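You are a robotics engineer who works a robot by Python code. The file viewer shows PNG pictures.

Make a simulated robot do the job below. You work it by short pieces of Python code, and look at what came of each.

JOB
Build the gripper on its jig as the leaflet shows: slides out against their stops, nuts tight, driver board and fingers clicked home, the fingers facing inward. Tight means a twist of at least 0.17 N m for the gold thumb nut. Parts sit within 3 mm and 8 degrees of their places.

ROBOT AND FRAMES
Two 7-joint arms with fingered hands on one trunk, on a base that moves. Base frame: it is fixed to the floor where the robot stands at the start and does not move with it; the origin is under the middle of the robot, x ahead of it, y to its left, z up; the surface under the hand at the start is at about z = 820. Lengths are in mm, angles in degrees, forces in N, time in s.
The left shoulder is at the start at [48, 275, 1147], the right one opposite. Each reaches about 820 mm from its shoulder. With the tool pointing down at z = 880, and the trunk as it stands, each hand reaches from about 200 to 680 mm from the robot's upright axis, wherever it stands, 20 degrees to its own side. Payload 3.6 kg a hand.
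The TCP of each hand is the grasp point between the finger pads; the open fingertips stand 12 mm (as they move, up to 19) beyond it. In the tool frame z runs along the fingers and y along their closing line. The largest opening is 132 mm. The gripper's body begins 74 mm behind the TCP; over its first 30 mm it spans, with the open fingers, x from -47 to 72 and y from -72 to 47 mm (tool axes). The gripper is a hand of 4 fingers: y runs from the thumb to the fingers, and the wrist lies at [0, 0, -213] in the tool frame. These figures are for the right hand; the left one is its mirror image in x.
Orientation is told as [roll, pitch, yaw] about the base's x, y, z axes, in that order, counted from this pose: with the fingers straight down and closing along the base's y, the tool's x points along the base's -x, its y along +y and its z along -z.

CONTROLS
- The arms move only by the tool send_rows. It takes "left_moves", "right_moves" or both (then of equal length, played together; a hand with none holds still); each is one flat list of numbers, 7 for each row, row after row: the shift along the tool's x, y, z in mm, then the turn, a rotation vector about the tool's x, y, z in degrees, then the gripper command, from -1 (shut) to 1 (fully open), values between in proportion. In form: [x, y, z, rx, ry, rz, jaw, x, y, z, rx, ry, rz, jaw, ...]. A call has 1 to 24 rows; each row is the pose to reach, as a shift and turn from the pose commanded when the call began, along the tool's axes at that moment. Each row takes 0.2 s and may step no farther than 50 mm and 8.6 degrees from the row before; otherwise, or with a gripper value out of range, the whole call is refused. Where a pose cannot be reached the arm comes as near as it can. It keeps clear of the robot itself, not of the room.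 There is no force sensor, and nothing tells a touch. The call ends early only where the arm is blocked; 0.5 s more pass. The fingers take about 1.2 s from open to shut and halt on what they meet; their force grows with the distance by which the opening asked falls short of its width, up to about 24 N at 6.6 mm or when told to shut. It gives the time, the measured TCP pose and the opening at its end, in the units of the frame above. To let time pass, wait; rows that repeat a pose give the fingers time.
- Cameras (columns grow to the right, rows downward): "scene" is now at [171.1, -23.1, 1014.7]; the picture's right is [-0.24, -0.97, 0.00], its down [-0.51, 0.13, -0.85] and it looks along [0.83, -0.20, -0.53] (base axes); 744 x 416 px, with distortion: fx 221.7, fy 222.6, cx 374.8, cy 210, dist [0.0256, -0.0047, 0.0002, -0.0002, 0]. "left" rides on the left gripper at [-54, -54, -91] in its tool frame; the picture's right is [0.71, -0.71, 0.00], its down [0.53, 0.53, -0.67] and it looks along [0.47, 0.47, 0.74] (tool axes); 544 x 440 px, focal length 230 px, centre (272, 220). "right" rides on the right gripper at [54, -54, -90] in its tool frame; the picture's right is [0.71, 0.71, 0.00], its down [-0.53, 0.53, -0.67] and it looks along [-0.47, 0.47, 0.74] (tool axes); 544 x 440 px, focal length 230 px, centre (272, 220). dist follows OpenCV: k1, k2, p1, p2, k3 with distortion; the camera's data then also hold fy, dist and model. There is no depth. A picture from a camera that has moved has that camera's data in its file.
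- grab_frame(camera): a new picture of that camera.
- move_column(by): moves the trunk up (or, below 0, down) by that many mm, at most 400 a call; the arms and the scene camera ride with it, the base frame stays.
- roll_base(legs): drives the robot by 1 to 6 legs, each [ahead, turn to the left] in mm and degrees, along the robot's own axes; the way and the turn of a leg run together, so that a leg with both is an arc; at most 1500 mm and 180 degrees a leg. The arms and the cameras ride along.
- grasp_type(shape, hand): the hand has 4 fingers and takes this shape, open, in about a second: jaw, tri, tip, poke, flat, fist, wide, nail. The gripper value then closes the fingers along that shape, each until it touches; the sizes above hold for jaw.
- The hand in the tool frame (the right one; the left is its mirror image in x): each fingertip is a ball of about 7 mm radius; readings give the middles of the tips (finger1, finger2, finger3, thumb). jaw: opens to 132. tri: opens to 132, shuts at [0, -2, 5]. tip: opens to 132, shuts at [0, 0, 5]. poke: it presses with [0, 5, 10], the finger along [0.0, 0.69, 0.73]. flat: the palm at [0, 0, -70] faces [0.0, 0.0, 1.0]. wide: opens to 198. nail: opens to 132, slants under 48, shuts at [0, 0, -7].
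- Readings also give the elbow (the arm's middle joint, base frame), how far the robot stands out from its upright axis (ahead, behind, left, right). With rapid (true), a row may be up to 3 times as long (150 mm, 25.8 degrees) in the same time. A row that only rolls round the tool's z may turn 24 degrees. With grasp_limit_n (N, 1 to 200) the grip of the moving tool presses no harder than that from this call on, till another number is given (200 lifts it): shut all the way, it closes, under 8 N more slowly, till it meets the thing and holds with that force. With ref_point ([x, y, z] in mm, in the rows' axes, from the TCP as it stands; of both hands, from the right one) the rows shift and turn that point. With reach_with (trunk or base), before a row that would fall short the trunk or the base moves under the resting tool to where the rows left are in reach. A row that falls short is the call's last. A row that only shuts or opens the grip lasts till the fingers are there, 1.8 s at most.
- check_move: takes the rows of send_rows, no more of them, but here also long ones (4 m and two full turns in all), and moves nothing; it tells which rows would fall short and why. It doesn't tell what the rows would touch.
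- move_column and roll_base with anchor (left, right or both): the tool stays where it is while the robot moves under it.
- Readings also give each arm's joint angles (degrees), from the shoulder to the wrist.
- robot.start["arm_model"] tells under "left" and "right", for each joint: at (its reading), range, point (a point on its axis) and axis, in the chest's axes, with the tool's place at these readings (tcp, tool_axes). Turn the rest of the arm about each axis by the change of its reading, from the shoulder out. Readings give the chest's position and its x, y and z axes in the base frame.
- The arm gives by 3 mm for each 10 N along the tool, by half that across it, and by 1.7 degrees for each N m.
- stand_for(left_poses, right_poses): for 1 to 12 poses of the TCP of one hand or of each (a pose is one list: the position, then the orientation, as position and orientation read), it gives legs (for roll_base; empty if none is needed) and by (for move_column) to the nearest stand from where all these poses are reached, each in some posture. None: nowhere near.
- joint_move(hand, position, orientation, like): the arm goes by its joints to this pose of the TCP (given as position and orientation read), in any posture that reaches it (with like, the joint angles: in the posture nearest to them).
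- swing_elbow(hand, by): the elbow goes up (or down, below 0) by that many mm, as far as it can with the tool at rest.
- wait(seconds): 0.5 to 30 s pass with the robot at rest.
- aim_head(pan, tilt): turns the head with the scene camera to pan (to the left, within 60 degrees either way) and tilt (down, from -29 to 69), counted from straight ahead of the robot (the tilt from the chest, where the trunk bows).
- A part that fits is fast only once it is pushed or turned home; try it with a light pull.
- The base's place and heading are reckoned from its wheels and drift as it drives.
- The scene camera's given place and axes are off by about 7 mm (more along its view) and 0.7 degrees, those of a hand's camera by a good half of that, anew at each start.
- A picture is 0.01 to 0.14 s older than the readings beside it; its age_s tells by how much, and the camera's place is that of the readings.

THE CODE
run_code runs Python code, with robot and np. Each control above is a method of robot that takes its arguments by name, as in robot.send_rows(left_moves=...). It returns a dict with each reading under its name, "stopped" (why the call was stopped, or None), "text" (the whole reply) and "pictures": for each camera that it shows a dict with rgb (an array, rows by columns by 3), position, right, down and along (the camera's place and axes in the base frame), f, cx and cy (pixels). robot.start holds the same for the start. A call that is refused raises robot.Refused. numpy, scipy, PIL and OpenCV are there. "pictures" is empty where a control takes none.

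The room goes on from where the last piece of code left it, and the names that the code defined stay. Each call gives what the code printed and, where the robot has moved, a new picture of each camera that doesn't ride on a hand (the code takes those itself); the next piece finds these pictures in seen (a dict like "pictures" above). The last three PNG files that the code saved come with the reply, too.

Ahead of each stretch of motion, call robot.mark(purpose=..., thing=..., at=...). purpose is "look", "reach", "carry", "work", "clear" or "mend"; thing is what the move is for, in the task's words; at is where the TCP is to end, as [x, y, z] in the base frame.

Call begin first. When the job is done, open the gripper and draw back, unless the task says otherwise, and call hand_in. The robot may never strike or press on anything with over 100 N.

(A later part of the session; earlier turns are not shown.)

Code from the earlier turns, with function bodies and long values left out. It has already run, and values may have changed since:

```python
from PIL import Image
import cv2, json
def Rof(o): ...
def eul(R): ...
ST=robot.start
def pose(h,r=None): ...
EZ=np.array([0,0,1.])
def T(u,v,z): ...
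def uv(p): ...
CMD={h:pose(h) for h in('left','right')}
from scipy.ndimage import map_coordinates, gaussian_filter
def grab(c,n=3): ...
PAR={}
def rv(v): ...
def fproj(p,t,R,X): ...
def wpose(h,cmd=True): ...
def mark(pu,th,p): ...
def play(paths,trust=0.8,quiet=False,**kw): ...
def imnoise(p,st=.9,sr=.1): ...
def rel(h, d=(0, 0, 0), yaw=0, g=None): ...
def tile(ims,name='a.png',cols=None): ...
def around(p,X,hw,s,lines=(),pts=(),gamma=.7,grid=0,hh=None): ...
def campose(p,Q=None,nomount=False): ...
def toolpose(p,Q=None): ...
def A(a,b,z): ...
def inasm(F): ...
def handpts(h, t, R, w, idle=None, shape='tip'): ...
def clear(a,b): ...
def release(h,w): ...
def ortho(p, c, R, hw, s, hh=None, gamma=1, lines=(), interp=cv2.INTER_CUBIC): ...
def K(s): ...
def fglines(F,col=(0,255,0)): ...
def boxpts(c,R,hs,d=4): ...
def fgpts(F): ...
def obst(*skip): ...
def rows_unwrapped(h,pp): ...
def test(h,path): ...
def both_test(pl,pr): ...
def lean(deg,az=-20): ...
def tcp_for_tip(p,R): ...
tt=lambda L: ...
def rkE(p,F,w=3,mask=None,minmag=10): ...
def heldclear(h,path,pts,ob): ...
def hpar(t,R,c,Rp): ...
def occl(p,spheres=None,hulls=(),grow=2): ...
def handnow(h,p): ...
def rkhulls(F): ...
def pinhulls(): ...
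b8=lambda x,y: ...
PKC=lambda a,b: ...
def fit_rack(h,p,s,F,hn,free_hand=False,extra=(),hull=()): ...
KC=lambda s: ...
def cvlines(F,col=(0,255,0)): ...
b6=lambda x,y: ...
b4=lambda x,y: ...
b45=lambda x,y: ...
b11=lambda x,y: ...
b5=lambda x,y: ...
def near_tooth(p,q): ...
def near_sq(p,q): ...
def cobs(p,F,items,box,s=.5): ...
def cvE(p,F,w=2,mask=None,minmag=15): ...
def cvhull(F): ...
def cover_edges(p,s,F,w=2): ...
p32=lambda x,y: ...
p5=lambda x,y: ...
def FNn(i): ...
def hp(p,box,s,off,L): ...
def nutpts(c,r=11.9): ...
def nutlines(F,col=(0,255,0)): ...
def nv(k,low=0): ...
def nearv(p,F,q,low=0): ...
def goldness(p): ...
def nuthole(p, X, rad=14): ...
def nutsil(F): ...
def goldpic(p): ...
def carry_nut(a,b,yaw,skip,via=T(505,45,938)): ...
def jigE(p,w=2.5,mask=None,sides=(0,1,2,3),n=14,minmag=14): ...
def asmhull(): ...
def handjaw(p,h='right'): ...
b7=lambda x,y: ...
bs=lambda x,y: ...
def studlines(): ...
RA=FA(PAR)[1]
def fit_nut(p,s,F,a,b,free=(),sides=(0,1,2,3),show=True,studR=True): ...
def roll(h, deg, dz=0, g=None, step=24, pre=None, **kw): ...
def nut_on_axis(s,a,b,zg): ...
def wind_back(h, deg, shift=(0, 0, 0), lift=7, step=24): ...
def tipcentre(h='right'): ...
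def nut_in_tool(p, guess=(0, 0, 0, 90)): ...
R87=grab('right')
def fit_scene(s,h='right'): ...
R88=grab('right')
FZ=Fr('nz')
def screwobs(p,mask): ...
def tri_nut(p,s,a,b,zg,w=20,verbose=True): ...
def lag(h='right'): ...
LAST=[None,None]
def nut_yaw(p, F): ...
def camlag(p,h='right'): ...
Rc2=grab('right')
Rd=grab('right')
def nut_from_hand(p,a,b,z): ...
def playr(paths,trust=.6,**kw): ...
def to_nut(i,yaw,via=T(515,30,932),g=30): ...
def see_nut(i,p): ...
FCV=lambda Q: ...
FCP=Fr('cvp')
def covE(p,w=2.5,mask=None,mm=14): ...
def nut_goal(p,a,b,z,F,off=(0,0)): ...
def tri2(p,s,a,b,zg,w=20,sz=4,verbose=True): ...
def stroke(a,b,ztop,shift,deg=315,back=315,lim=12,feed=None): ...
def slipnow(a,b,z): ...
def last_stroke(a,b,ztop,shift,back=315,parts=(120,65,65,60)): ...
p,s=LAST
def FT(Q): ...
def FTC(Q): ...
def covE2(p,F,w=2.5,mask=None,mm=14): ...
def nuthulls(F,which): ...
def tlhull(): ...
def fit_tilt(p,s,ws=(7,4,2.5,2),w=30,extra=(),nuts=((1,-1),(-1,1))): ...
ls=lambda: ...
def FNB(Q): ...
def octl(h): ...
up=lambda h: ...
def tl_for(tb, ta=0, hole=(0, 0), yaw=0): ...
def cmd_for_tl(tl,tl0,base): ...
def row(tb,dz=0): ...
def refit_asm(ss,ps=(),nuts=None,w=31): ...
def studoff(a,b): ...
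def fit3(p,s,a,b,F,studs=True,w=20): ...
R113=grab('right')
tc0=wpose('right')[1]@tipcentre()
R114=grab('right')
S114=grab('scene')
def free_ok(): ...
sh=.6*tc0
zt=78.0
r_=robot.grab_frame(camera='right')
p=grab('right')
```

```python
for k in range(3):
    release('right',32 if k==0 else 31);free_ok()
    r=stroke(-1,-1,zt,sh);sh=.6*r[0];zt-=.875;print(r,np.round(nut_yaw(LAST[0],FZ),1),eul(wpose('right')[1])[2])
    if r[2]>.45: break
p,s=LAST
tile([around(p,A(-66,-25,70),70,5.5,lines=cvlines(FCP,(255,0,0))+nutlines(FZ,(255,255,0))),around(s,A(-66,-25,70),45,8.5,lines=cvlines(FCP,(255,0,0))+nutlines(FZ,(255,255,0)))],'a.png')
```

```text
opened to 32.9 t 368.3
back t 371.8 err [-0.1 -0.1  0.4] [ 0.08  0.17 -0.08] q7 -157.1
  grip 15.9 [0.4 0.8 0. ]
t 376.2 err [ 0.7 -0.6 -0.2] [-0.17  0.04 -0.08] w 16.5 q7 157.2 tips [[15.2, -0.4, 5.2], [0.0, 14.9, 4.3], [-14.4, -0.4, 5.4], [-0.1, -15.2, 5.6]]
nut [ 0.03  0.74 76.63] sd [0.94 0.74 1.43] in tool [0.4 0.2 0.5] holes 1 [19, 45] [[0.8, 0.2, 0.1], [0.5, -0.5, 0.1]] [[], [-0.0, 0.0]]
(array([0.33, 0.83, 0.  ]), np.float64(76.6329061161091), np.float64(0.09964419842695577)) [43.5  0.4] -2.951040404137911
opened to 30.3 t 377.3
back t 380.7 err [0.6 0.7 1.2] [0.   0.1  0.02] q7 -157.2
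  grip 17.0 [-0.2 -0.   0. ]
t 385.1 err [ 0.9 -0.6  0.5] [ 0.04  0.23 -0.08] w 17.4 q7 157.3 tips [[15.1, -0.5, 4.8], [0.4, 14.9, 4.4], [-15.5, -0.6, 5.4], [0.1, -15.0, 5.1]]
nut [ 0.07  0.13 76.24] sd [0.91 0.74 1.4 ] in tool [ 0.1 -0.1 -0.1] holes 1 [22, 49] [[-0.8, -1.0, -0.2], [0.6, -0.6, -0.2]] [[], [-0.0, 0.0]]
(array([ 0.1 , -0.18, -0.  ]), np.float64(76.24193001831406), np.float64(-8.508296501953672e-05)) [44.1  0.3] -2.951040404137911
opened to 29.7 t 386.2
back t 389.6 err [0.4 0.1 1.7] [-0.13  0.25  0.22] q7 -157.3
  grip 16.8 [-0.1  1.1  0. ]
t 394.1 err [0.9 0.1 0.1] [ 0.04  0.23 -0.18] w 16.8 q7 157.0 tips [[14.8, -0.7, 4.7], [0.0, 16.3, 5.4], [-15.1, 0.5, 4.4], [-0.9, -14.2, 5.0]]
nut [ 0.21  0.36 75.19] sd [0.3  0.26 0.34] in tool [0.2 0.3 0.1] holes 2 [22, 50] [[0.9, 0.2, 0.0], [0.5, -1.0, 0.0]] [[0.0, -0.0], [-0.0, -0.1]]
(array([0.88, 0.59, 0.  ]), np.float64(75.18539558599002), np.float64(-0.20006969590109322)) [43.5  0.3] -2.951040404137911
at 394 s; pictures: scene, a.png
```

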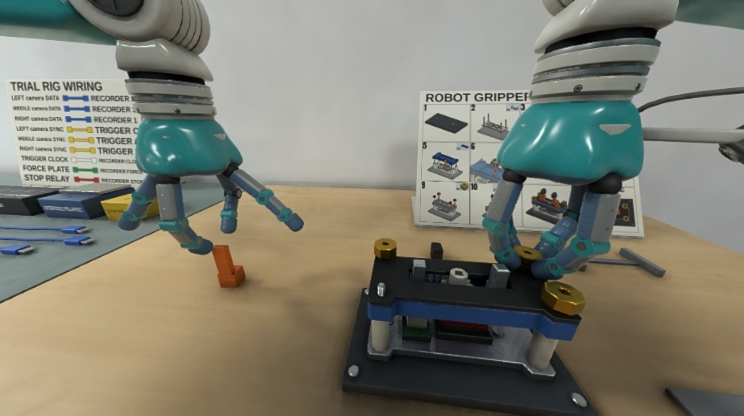

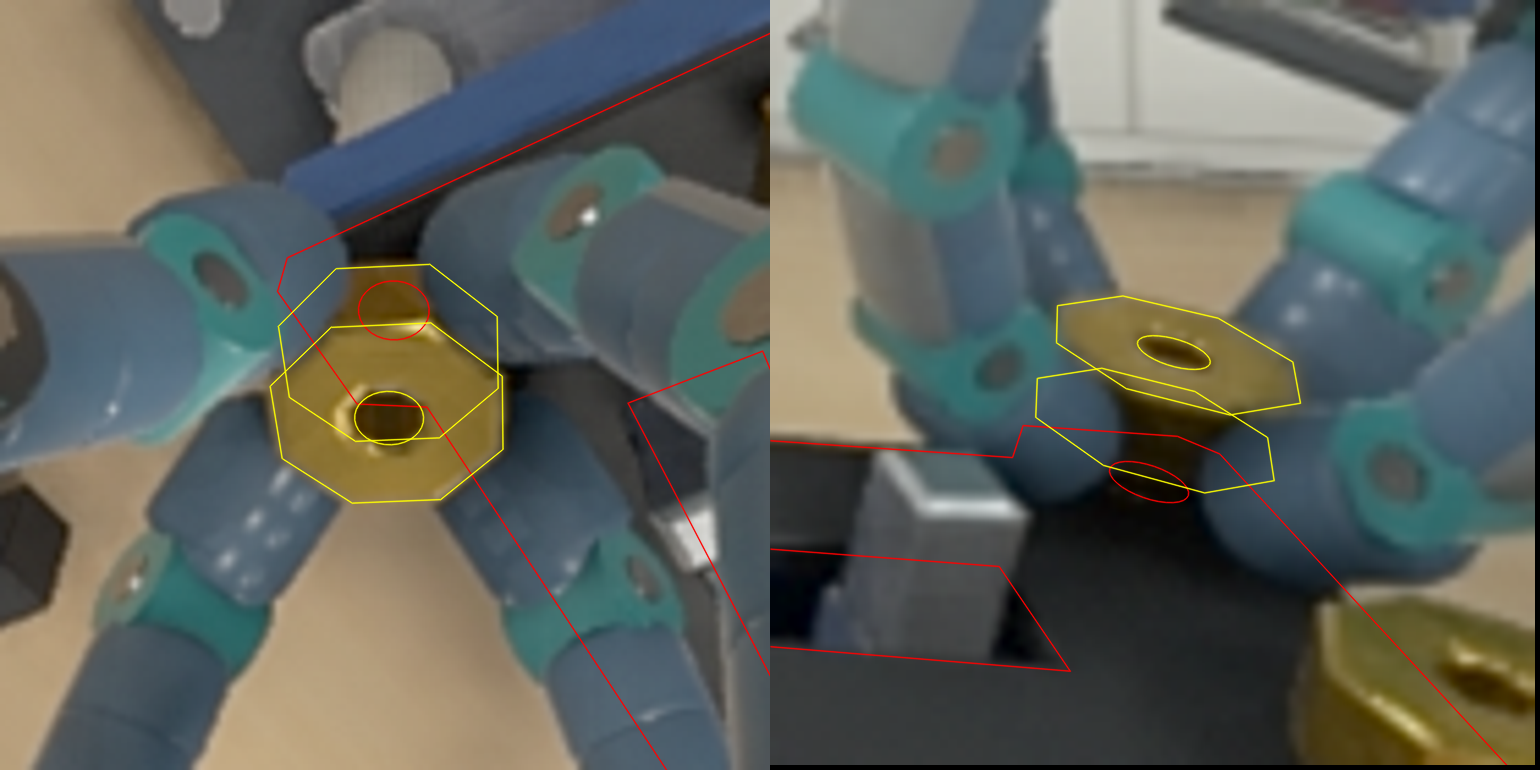

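```python
def last_stroke(a,b,ztop,shift,back=315,parts=(200,35,30,25,20),lim=16):
    sh=np.array(shift,float);sh[2]=A(0,0,ztop-1.1)[2]-wpose('right')[0][2]
    wind_back('right',back,sh)
    play({'right':[rel('right',g=-1)]},trust=0,quiet=True,grasp_limit_n=lim);print('grip',ST['right_grip_width'],tipcentre().round(1),'lag',round(lag(),2));s0=slipnow(a,b,ztop);print(np.round(s0,1));S0_[:]=[s0[0]]
    return turn_on(a,b,ztop,parts)
def turn_on(a,b,ztop,parts):
    for dg in parts:
        roll('right',dg,dz=dg/360);s1=slipnow(a,b,ztop);sl=(s1[0]-S0_[0]+22.5)%45-22.5;ft=np.array(ST['right_fingertips']);print('  lag',round(lag(),2),'slip',round(sl,1),np.round(s1,1))
        if lag()>.45 or abs(sl)>4 or np.hypot(ft[:,0],ft[:,1]).min()<11.5: return True
    return False
S0_=[0]
release('right',31);free_ok()
print(last_stroke(-1,-1,75.2,.6*r[0]))
p,s=LAST
tile([around(p,A(-66,-25,74),45,8.5),around(s,A(-66,-25,70),45,8.5,lines=cvlines(FCP,(255,0,0)))],'a.png')
```

```text
opened to 29.4 t 395.2
back t 398.5 err [0.2 0.4 0.8] [-0.06  0.18  0.22] q7 -157.4
grip 15.3 [ 0.7 -0.3  0. ] lag 0.02
[ 1.4  0.3 43.4]
t 402.2 err [ 0.9  0.6 -0. ] [-0.11  0.13 -0.18] w 16.5 q7 42.7 tips [[14.7, 0.0, 4.4], [-0.7, 14.7, 4.9], [-14.7, -0.1, 5.4], [0.9, -14.6, 4.5]]
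  lag -0.18 slip 1.3 [ 2.6  0.3 24.5]
t 403.1 err [ 1.   0.3 -0.2] [-0.15  0.15  0.12] w 16.2 q7 77.3 tips [[12.7, 0.1, 4.8], [-0.6, 14.7, 3.8], [-12.8, -0.2, 4.5], [0.8, -13.1, 5.2]]
  lag 0.12 slip 5.2 [ 6.6  0.2 38.7]
True
at 403 s; pictures: scene, a.png
```

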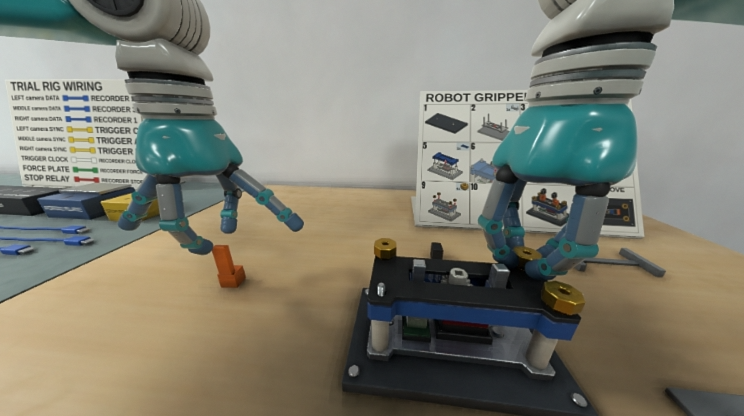

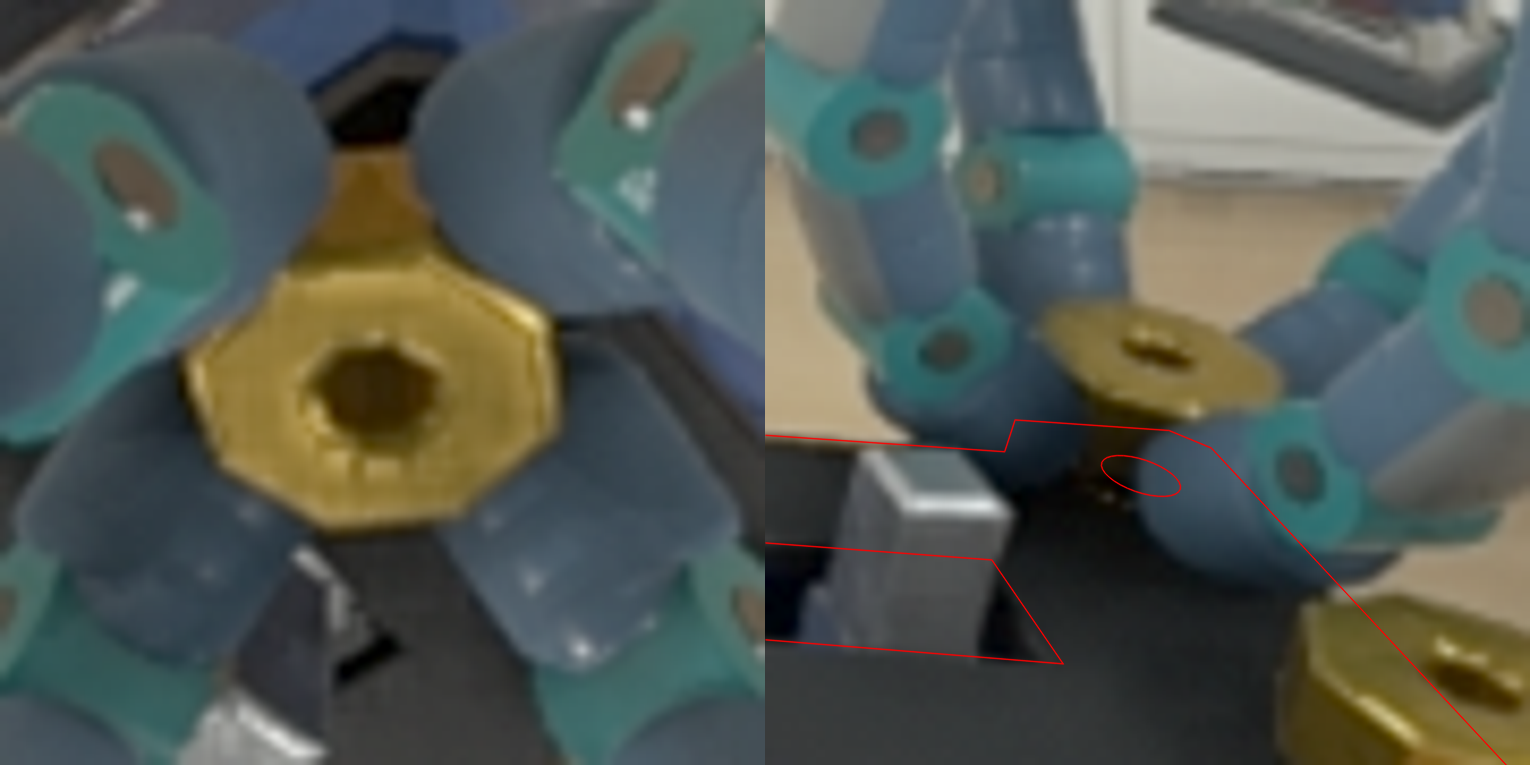

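```python
pA=LAST[0]
turn_on(-1,-1,74.7,(20,))
p,s=LAST
tile([around(pA,A(-66,-25,74),45,8.5),around(p,A(-66,-25,74),45,8.5)],'a.png')
```

```text
t 404.4 err [ 1.1  0.5 -0.4] [-0.05  0.26  0.32] w 15.6 q7 96.8 tips [[11.9, 0.4, 4.1], [0.1, 12.3, 2.6], [-11.3, -0.2, 2.8], [0.6, -10.8, 4.5]]
  lag 0.32 slip -0.1 [ 1.3  0.2 13.6]
at 404 s; pictures: scene, a.png
```

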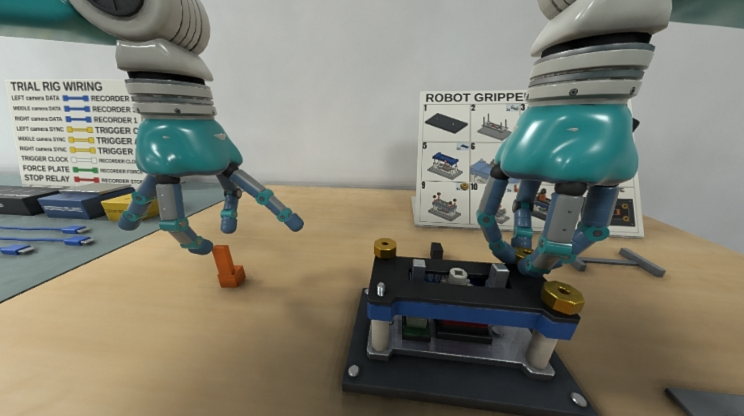

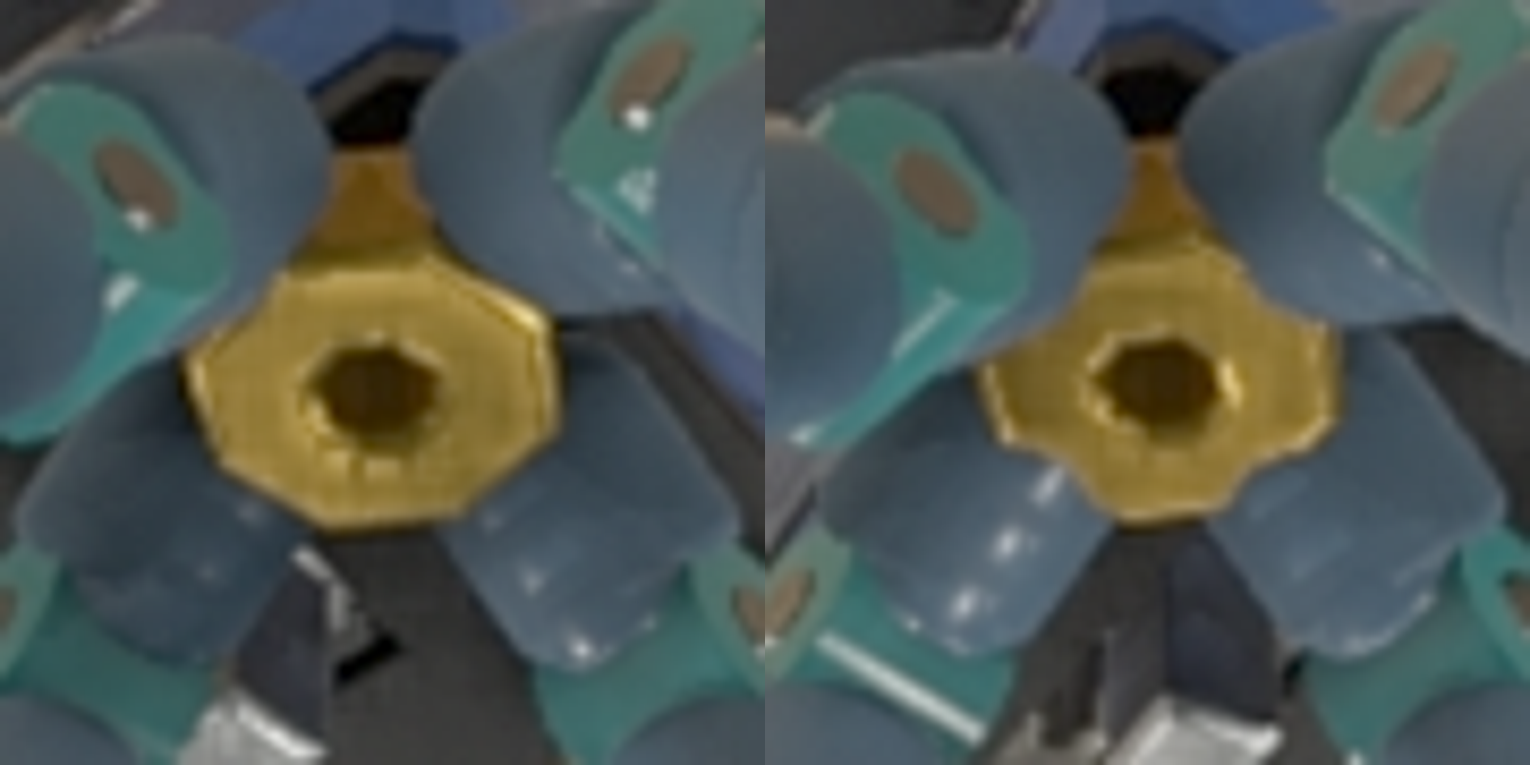

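```python
pA=LAST[0]
turn_on(-1,-1,74.6,(25,))
p,s=LAST
tile([around(pA,A(-66,-25,74),45,8.5),around(p,A(-66,-25,74),45,8.5)],'a.png')
```

```text
t 405.3 err [ 0.9  0.7 -0.3] [-0.15 -0.02  0.42] w 15.6 q7 121.9 tips [[11.9, 0.4, 4.1], [0.1, 12.3, 2.6], [-11.3, -0.2, 2.8], [0.6, -10.8, 4.5]]
  lag 0.42 slip 0.9 [ 2.2  0.2 34.7]
at 405 s; pictures: scene, a.png
```

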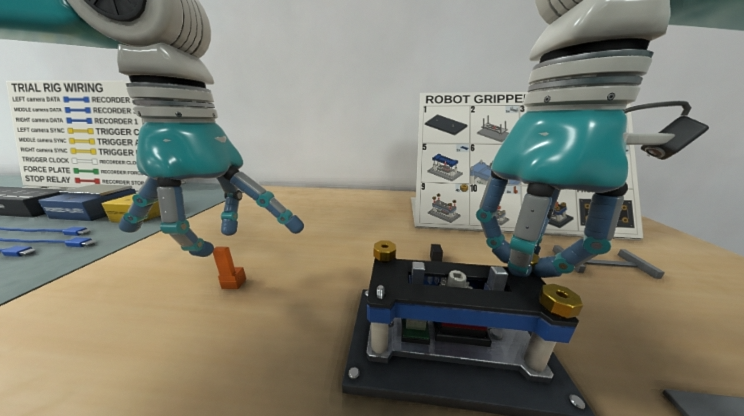

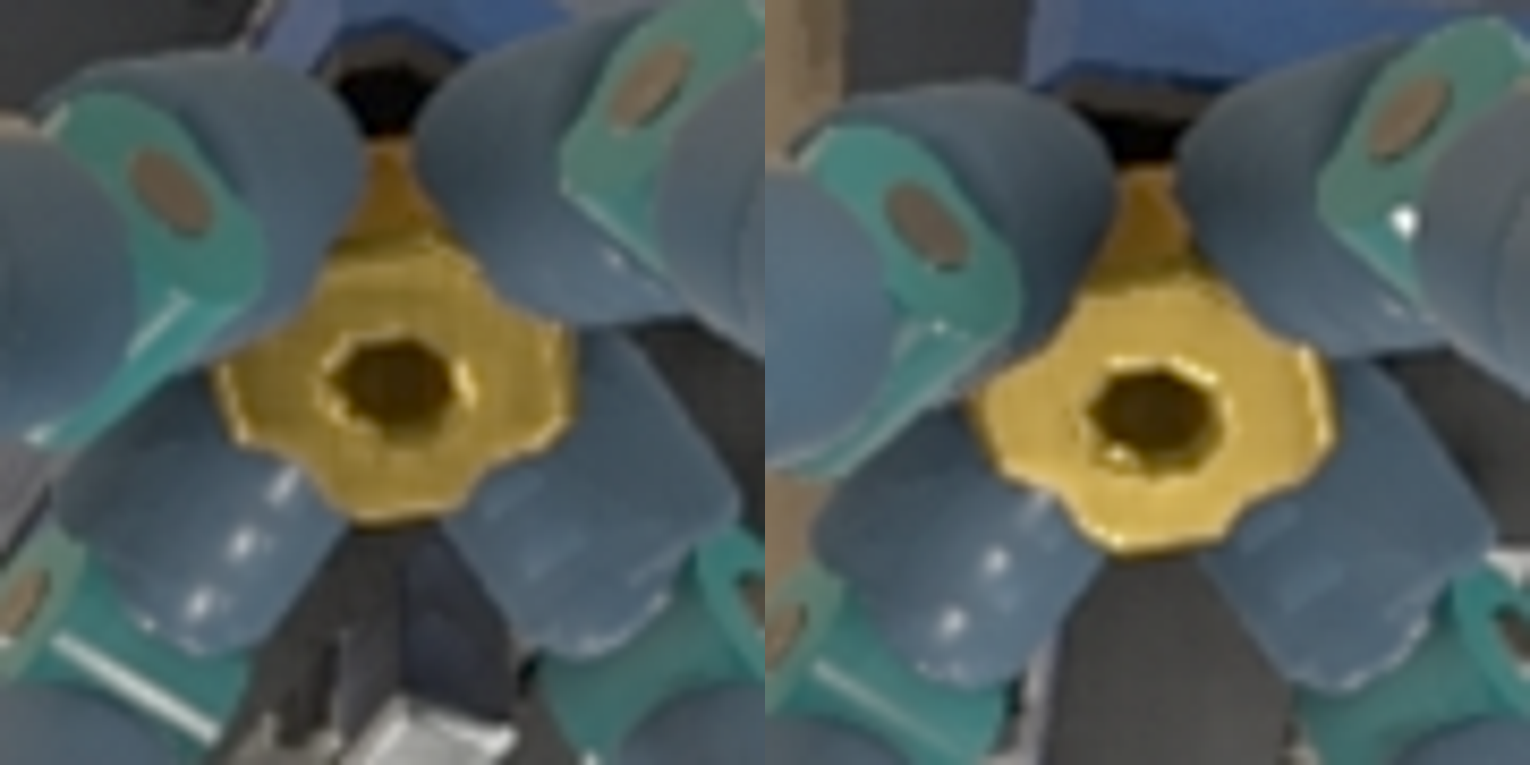

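```python
pA=LAST[0]
turn_on(-1,-1,74.6,(15,))
p,s=LAST
tile([around(pA,A(-66,-25,74),45,8.5),around(p,A(-66,-25,74),45,8.5)],'a.png')
```

```text
t 406.2 err [ 0.6  0.6 -0. ] [-0.29  0.39  0.32] w 15.6 q7 136.9 tips [[11.9, 0.4, 4.1], [0.1, 12.3, 2.6], [-11.3, -0.2, 2.8], [0.6, -10.8, 4.5]]
  lag 0.32 slip -2.3 [-0.9  0.2 16.4]
at 406 s; pictures: scene, a.png
```

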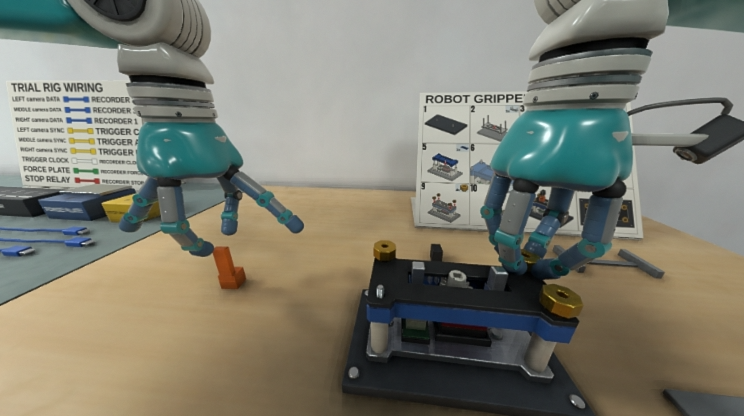

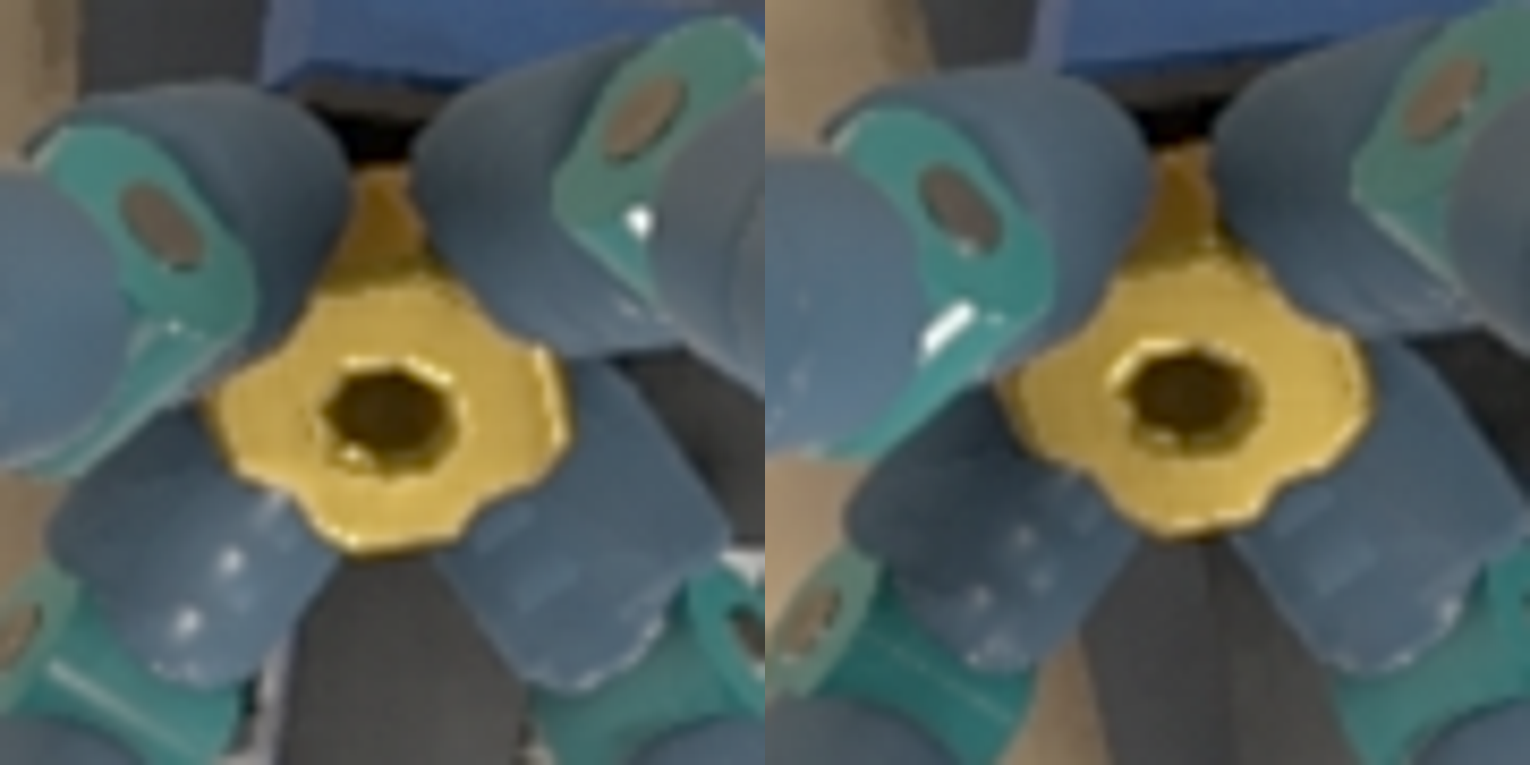

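```python
p,s=LAST;R115,S115=p,s
tri2(p,s,-1,-1,74.6,14,sz=1)
t,R=toolpose(p);print(inasm(lambda Q:(t,R)))
def postpts(a0,b0=.5):
    P=[[a0+x,b0+y,z] for x in np.linspace(-5,5,11) for y in np.linspace(-5,5,11) for z in np.arange(58,72.1,1) if (max(abs(x),abs(y))==5 or z==72)]
    return np.c_[np.array([A(*q) for q in P]),np.zeros(len(P))]
PR=postpts(-36.7)
for yaw in(17,25,37,62,82):
    print(yaw,[clear(handpts('right',t,Rof([0,0,yaw]),w,shape='jaw'),PR)[0] for w in(12,24,27,29,31)])
HS=handpts('right',t,R,11,shape='jaw')
tile([around(p,A(-45,-8,68),70,5.5,lines=[np.array([A(-36.7+x,.5+y,72) for x,y in((5,5),(5,-5),(-5,-5),(-5,5),(5,5))])]),around(s,A(-50,-10,70),45,8.5,lines=[np.array([A(-36.7+x,.5+y,72) for x,y in((5,5),(5,-5),(-5,-5),(-5,5),(5,5))])])],'a.png')
```

```text
nut [ 0.37  1.45 74.7 ] sd [0.27 0.29 0.32] in tool [ 1.2 -0.4 -2.4] holes 2 [18, 49] [[0.8, -0.5, -0.1], [0.3, -1.2, 0.1]] [[-0.1, 0.0], [0.0, 0.1]]
(array([-64.61, -24.29,  72.25]), array([-179.88,   -0.27,  127.64]))
17 [np.float64(4.0), np.float64(-0.7), np.float64(-2.0), np.float64(-2.9), np.float64(-3.7)]
25 [np.float64(4.0), np.float64(-0.6), np.float64(-1.9), np.float64(-2.7), np.float64(-3.5)]
37 [np.float64(5.7), np.float64(2.2), np.float64(1.5), np.float64(1.0), np.float64(0.5)]
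62 [np.float64(12.4), np.float64(11.4), np.float64(11.2), np.float64(11.1), np.float64(11.0)]
82 [np.float64(8.6), np.float64(6.5), np.float64(6.2), np.float64(6.0), np.float64(5.8)]
at 406 s; pictures: a.png
```

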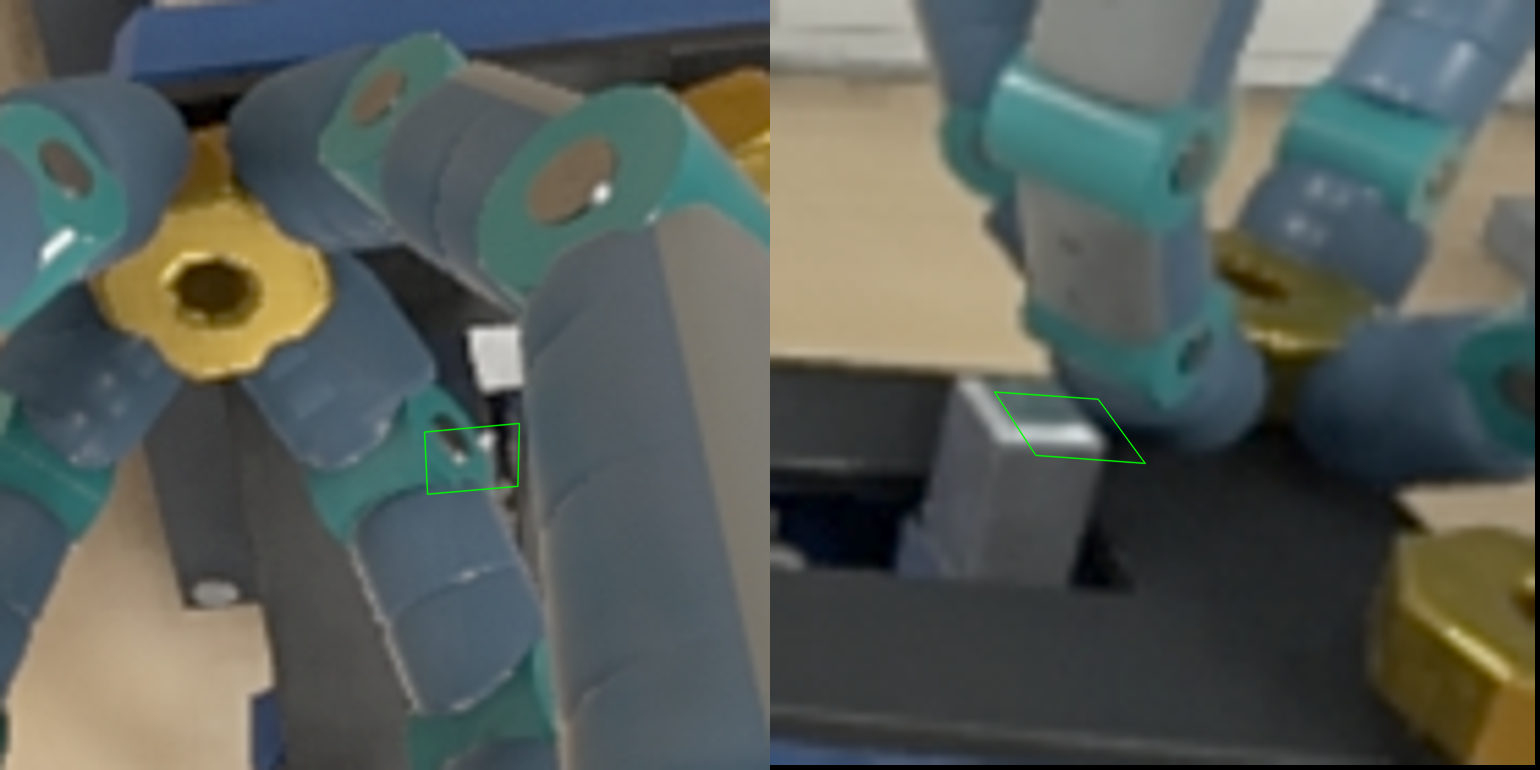

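```python
print(PAR['rkg'],PAR['r1s'],PAR['r2s'])
def cover_only(s,HS=None,nuts=None):
    # fit the cover's place in one scene picture (camera as fitted)
    pass
ims=[]
for k in ['S81','S93','S109','S114','S115']:
    s=globals()[k];ims.append(ortho(s,A(0,0,72),np.c_[-RA[:,0],RA[:,1],-EZ] if False else RA,70,11,hh=13,gamma=.7))
tile(ims,'a.png',cols=1)
```

```text
[ 4.86 27.82  8.98  5.75  6.04  5.74 21.87 15.12 10.55 48.83 13.94  6.28] [594.31  19.2  883.67 249.58] [568.73 -49.43 883.55  69.6 ]
at 406 s; pictures: a.png
```

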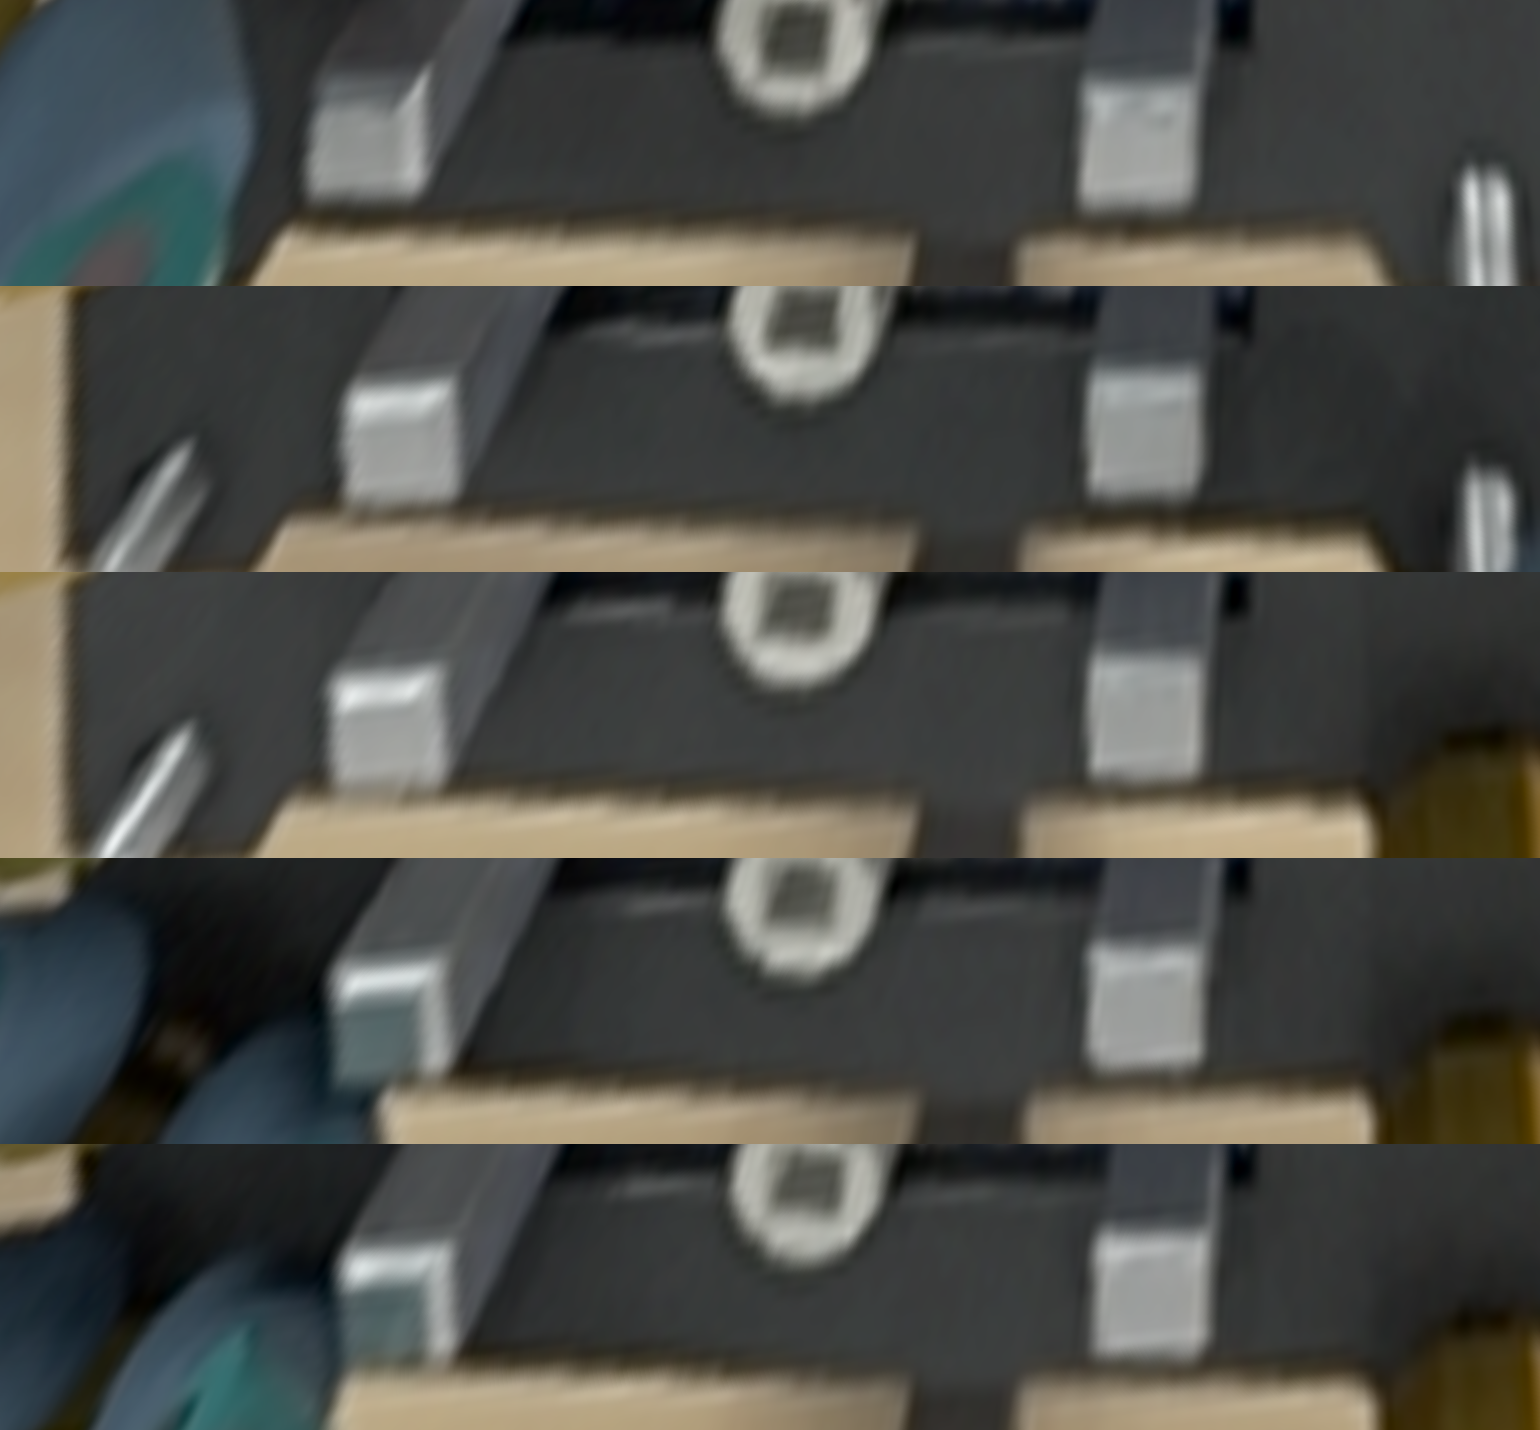

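```python
pA=LAST[0]
roll('right',20,dz=.2,grasp_limit_n=200);s1=slipnow(-1,-1,74.6);print(lag(),s1)
p,s=LAST
tile([around(pA,A(-66,-25,74),45,8.5),around(p,A(-66,-25,74),45,8.5)],'a.png')
```

```text
t 407.0 err [ 1.  -0.3  1.2] [-0.16  0.24  0.22] w 15.7 q7 156.8 tips [[11.9, 0.4, 4.1], [0.1, 12.3, 2.6], [-11.3, -0.2, 2.8], [0.6, -10.8, 4.5]]
0.2207682476701905 (np.float64(-1.7262326915687822), np.float64(0.3355502977390759), np.float64(40.42741494061302))
at 407 s; pictures: scene, a.png
```

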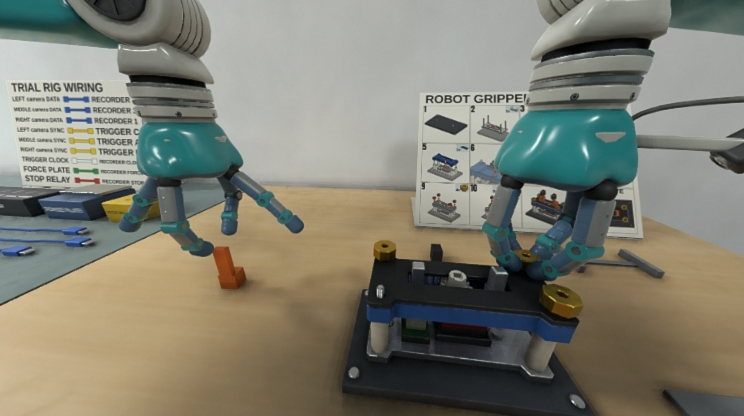

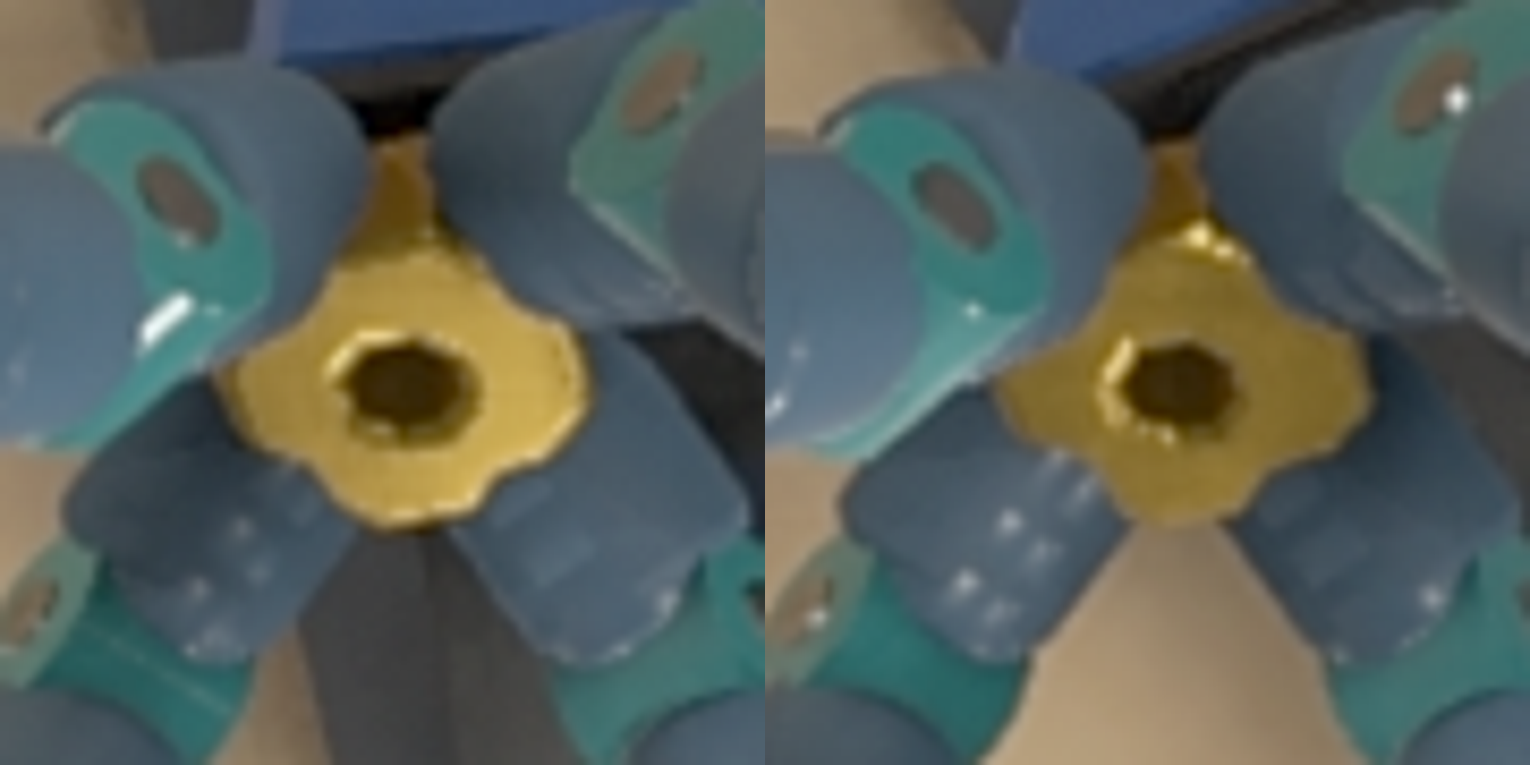

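```python
R116=LAST[0]
release('right',30);free_ok()
R117=grab('right');S117=grab('scene');imnoise(R117);imnoise(S117);print(lag(),uv(pose('right')[0]-CMD['right'][0]))
def springback(p0,p1,w0=14,w1=31):
    # tool motion between two hand pictures, from the static background (planes: table, jig top, cover top)
    t,R=campose(p0);g0=cv2.cvtColor(p0['rgb'],cv2.COLOR_RGB2GRAY).astype(np.float32);g1=cv2.cvtColor(p1['rgb'],cv2.COLOR_RGB2GRAY).astype(np.float32)
    m=occl(p0,handpts('right',*toolpose(p0),w0,shape='jaw')[:-5],[],10)|occl(p1,handpts('right',*toolpose(p1),w1,shape='jaw')[:-5],[],10);m[300:,60:490]=True
    ma=occl(p0,np.array([[0,0,0,1.]]),tlhull(),6)
    hp=lambda g:np.clip(128+3*(g-gaussian_filter(g,6)),0,255).astype(np.uint8)
    a,b=hp(g0),hp(g1);mk=(~(m|ma)).astype(np.uint8);mk[:10]=0;mk[-10:]=0;mk[:,:10]=0;mk[:,-10:]=0
    q0=cv2.goodFeaturesToTrack(a,300,.02,7,mask=mk,blockSize=7);q1,st,er=cv2.calcOpticalFlowPyrLK(a,b,q0,None,winSize=(17,17),maxLevel=2);qb,_,_=cv2.calcOpticalFlowPyrLK(b,a,q1,None,winSize=(17,17),maxLevel=2)
    ok=(st[:,0]==1)&(np.linalg.norm(qb-q0,axis=2)[:,0]<.15);q0,q1=q0[ok,0],q1[ok,0]
    return q0,q1
q0,q1=springback(R116,R117);print(len(q0))
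im=cv2.resize(R116['rgb'],None,fx=2,fy=2)
for a,b in zip(q0,q1): cv2.arrowedLine(im,tuple((2*a).astype(int)),tuple((2*a+20*(b-a)).astype(int)),(255,0,0),1)
Image.fromarray(im).save('a.png')
```

```text
opened to 29.7 t 408.3
-0.07953126883299866 [ 0.12  1.48 -0.65]
85
at 408 s; pictures: scene, a.png
```

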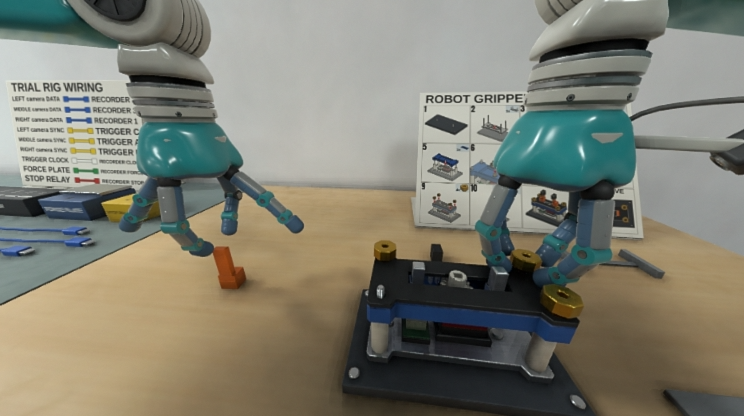

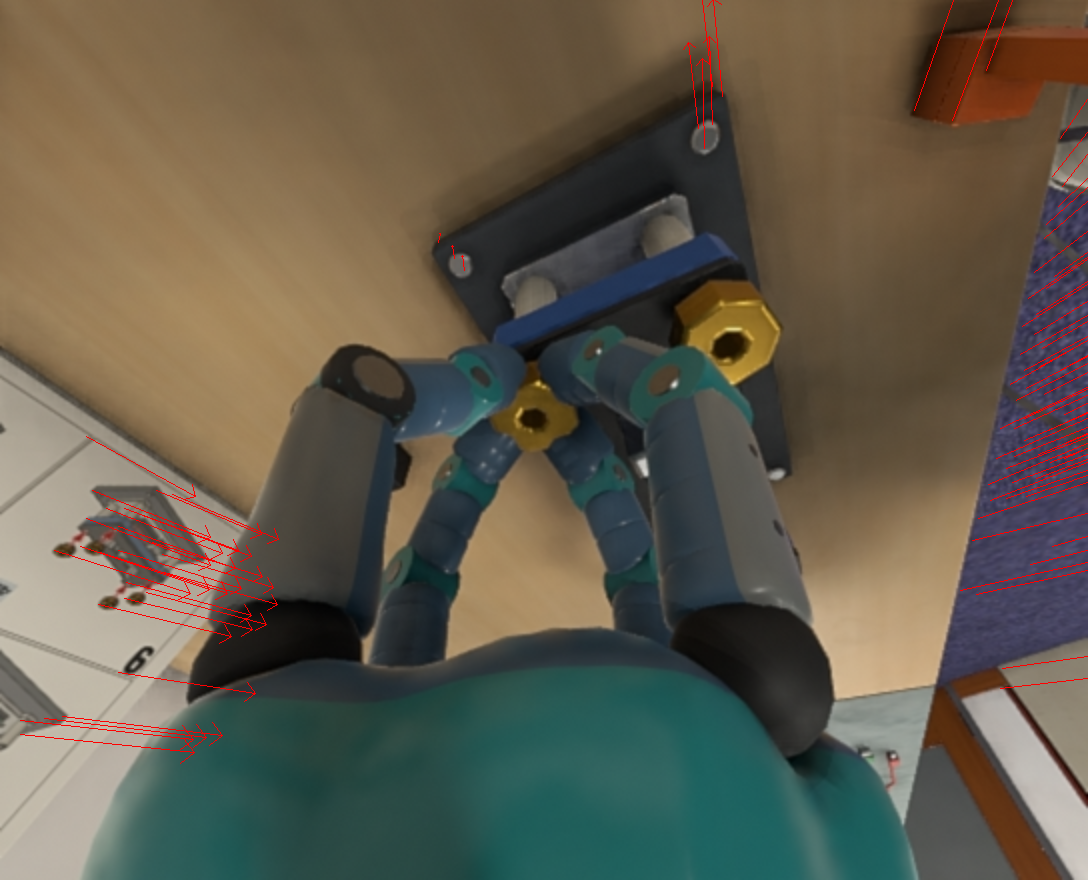

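```python
from scipy.optimize import least_squares
def depthpts(p,q):
    t,R=campose(p);d=np.c_[(q[:,0]-p['cx'])/p['f'],(q[:,1]-p['cy'])/p['f'],np.ones(len(q))]@R.T;X=[];U=T(1,0,0)
    for v in d:
        best=t+v*3000
        if v[2]<-.02:
            best=t+v*(0-t[2])/v[2];x=t+v*(820.3-t[2])/v[2];u_=uv(x)
            if 395<u_[0]<1100: best=x
            x=t+v*(830.5-t[2])/v[2];ab=RA.T@(x-A(0,0,0))
            if abs(ab[0])<95 and abs(ab[1])<55: best=x
        den=v@U-.53*v[2]
        if den>1e-3:
            s_=(811+(t[2]-824)*.53-t@U)/den;x=t+v*s_;u_=uv(x)
            if -224<u_[1]<193 and 820<u_[2]<1090: best=x
        X.append(best)
    return np.array(X)
def springfit(p0,p1,**k):
    q0,q1=springback(p0,p1,**k);X=depthpts(p0,q0);t,R=campose(p0);tt,_=toolpose(p0)
    def f(v): D=rv(v[3:]);return (fproj(p0,tt+v[:3]+D@(t-tt),D@R,X)-fproj(p0,t,R,X)-(q1-q0)).ravel()
    r=least_squares(f,np.zeros(6),loss='soft_l1',f_scale=.2);sd=np.sqrt(np.diag(np.linalg.inv(r.jac.T@r.jac)))*np.median(np.abs(r.fun))*1.5
    print(len(X),'shift uvz',uv(r.x[:3]).round(2),'rot',r.x[3:].round(2),'sd',sd.round(2),'res',np.median(np.abs(r.fun)).round(2));return r.x
springfit(R116,R117);springfit(Rc2,Rd);springfit(R87,R88)
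print(eul(toolpose(R116)[1]),eul(toolpose(R117)[1]),R116['st']['t'],R117['st']['t'],R116['age_s'])
tile([around(R116,A(-66,-25,74),45,8.5),around(R117,A(-66,-25,74),45,8.5)],'a.png')
```

```text
85 shift uvz [ 0.62  0.98 -0.32] rot [-0.18 -0.13 -1.41] sd [0.03 0.02 0.03 0.   0.01 0.  ] res 0.07
157 shift uvz [ 0.24 -0.61  0.32] rot [ 0.04 -0.01 -0.56] sd [0.06 0.04 0.07 0.01 0.01 0.01] res 0.11
195 shift uvz [-0.23 -0.1  -0.59] rot [ 0.05 -0.05 -0.22] sd [0.01 0.01 0.01 0.   0.   0.  ] res 0.04
[-0.09  0.2  -2.85] [-0.11  0.08 -3.05] 407.0 408.3 0.111
at 408 s; pictures: a.png
```

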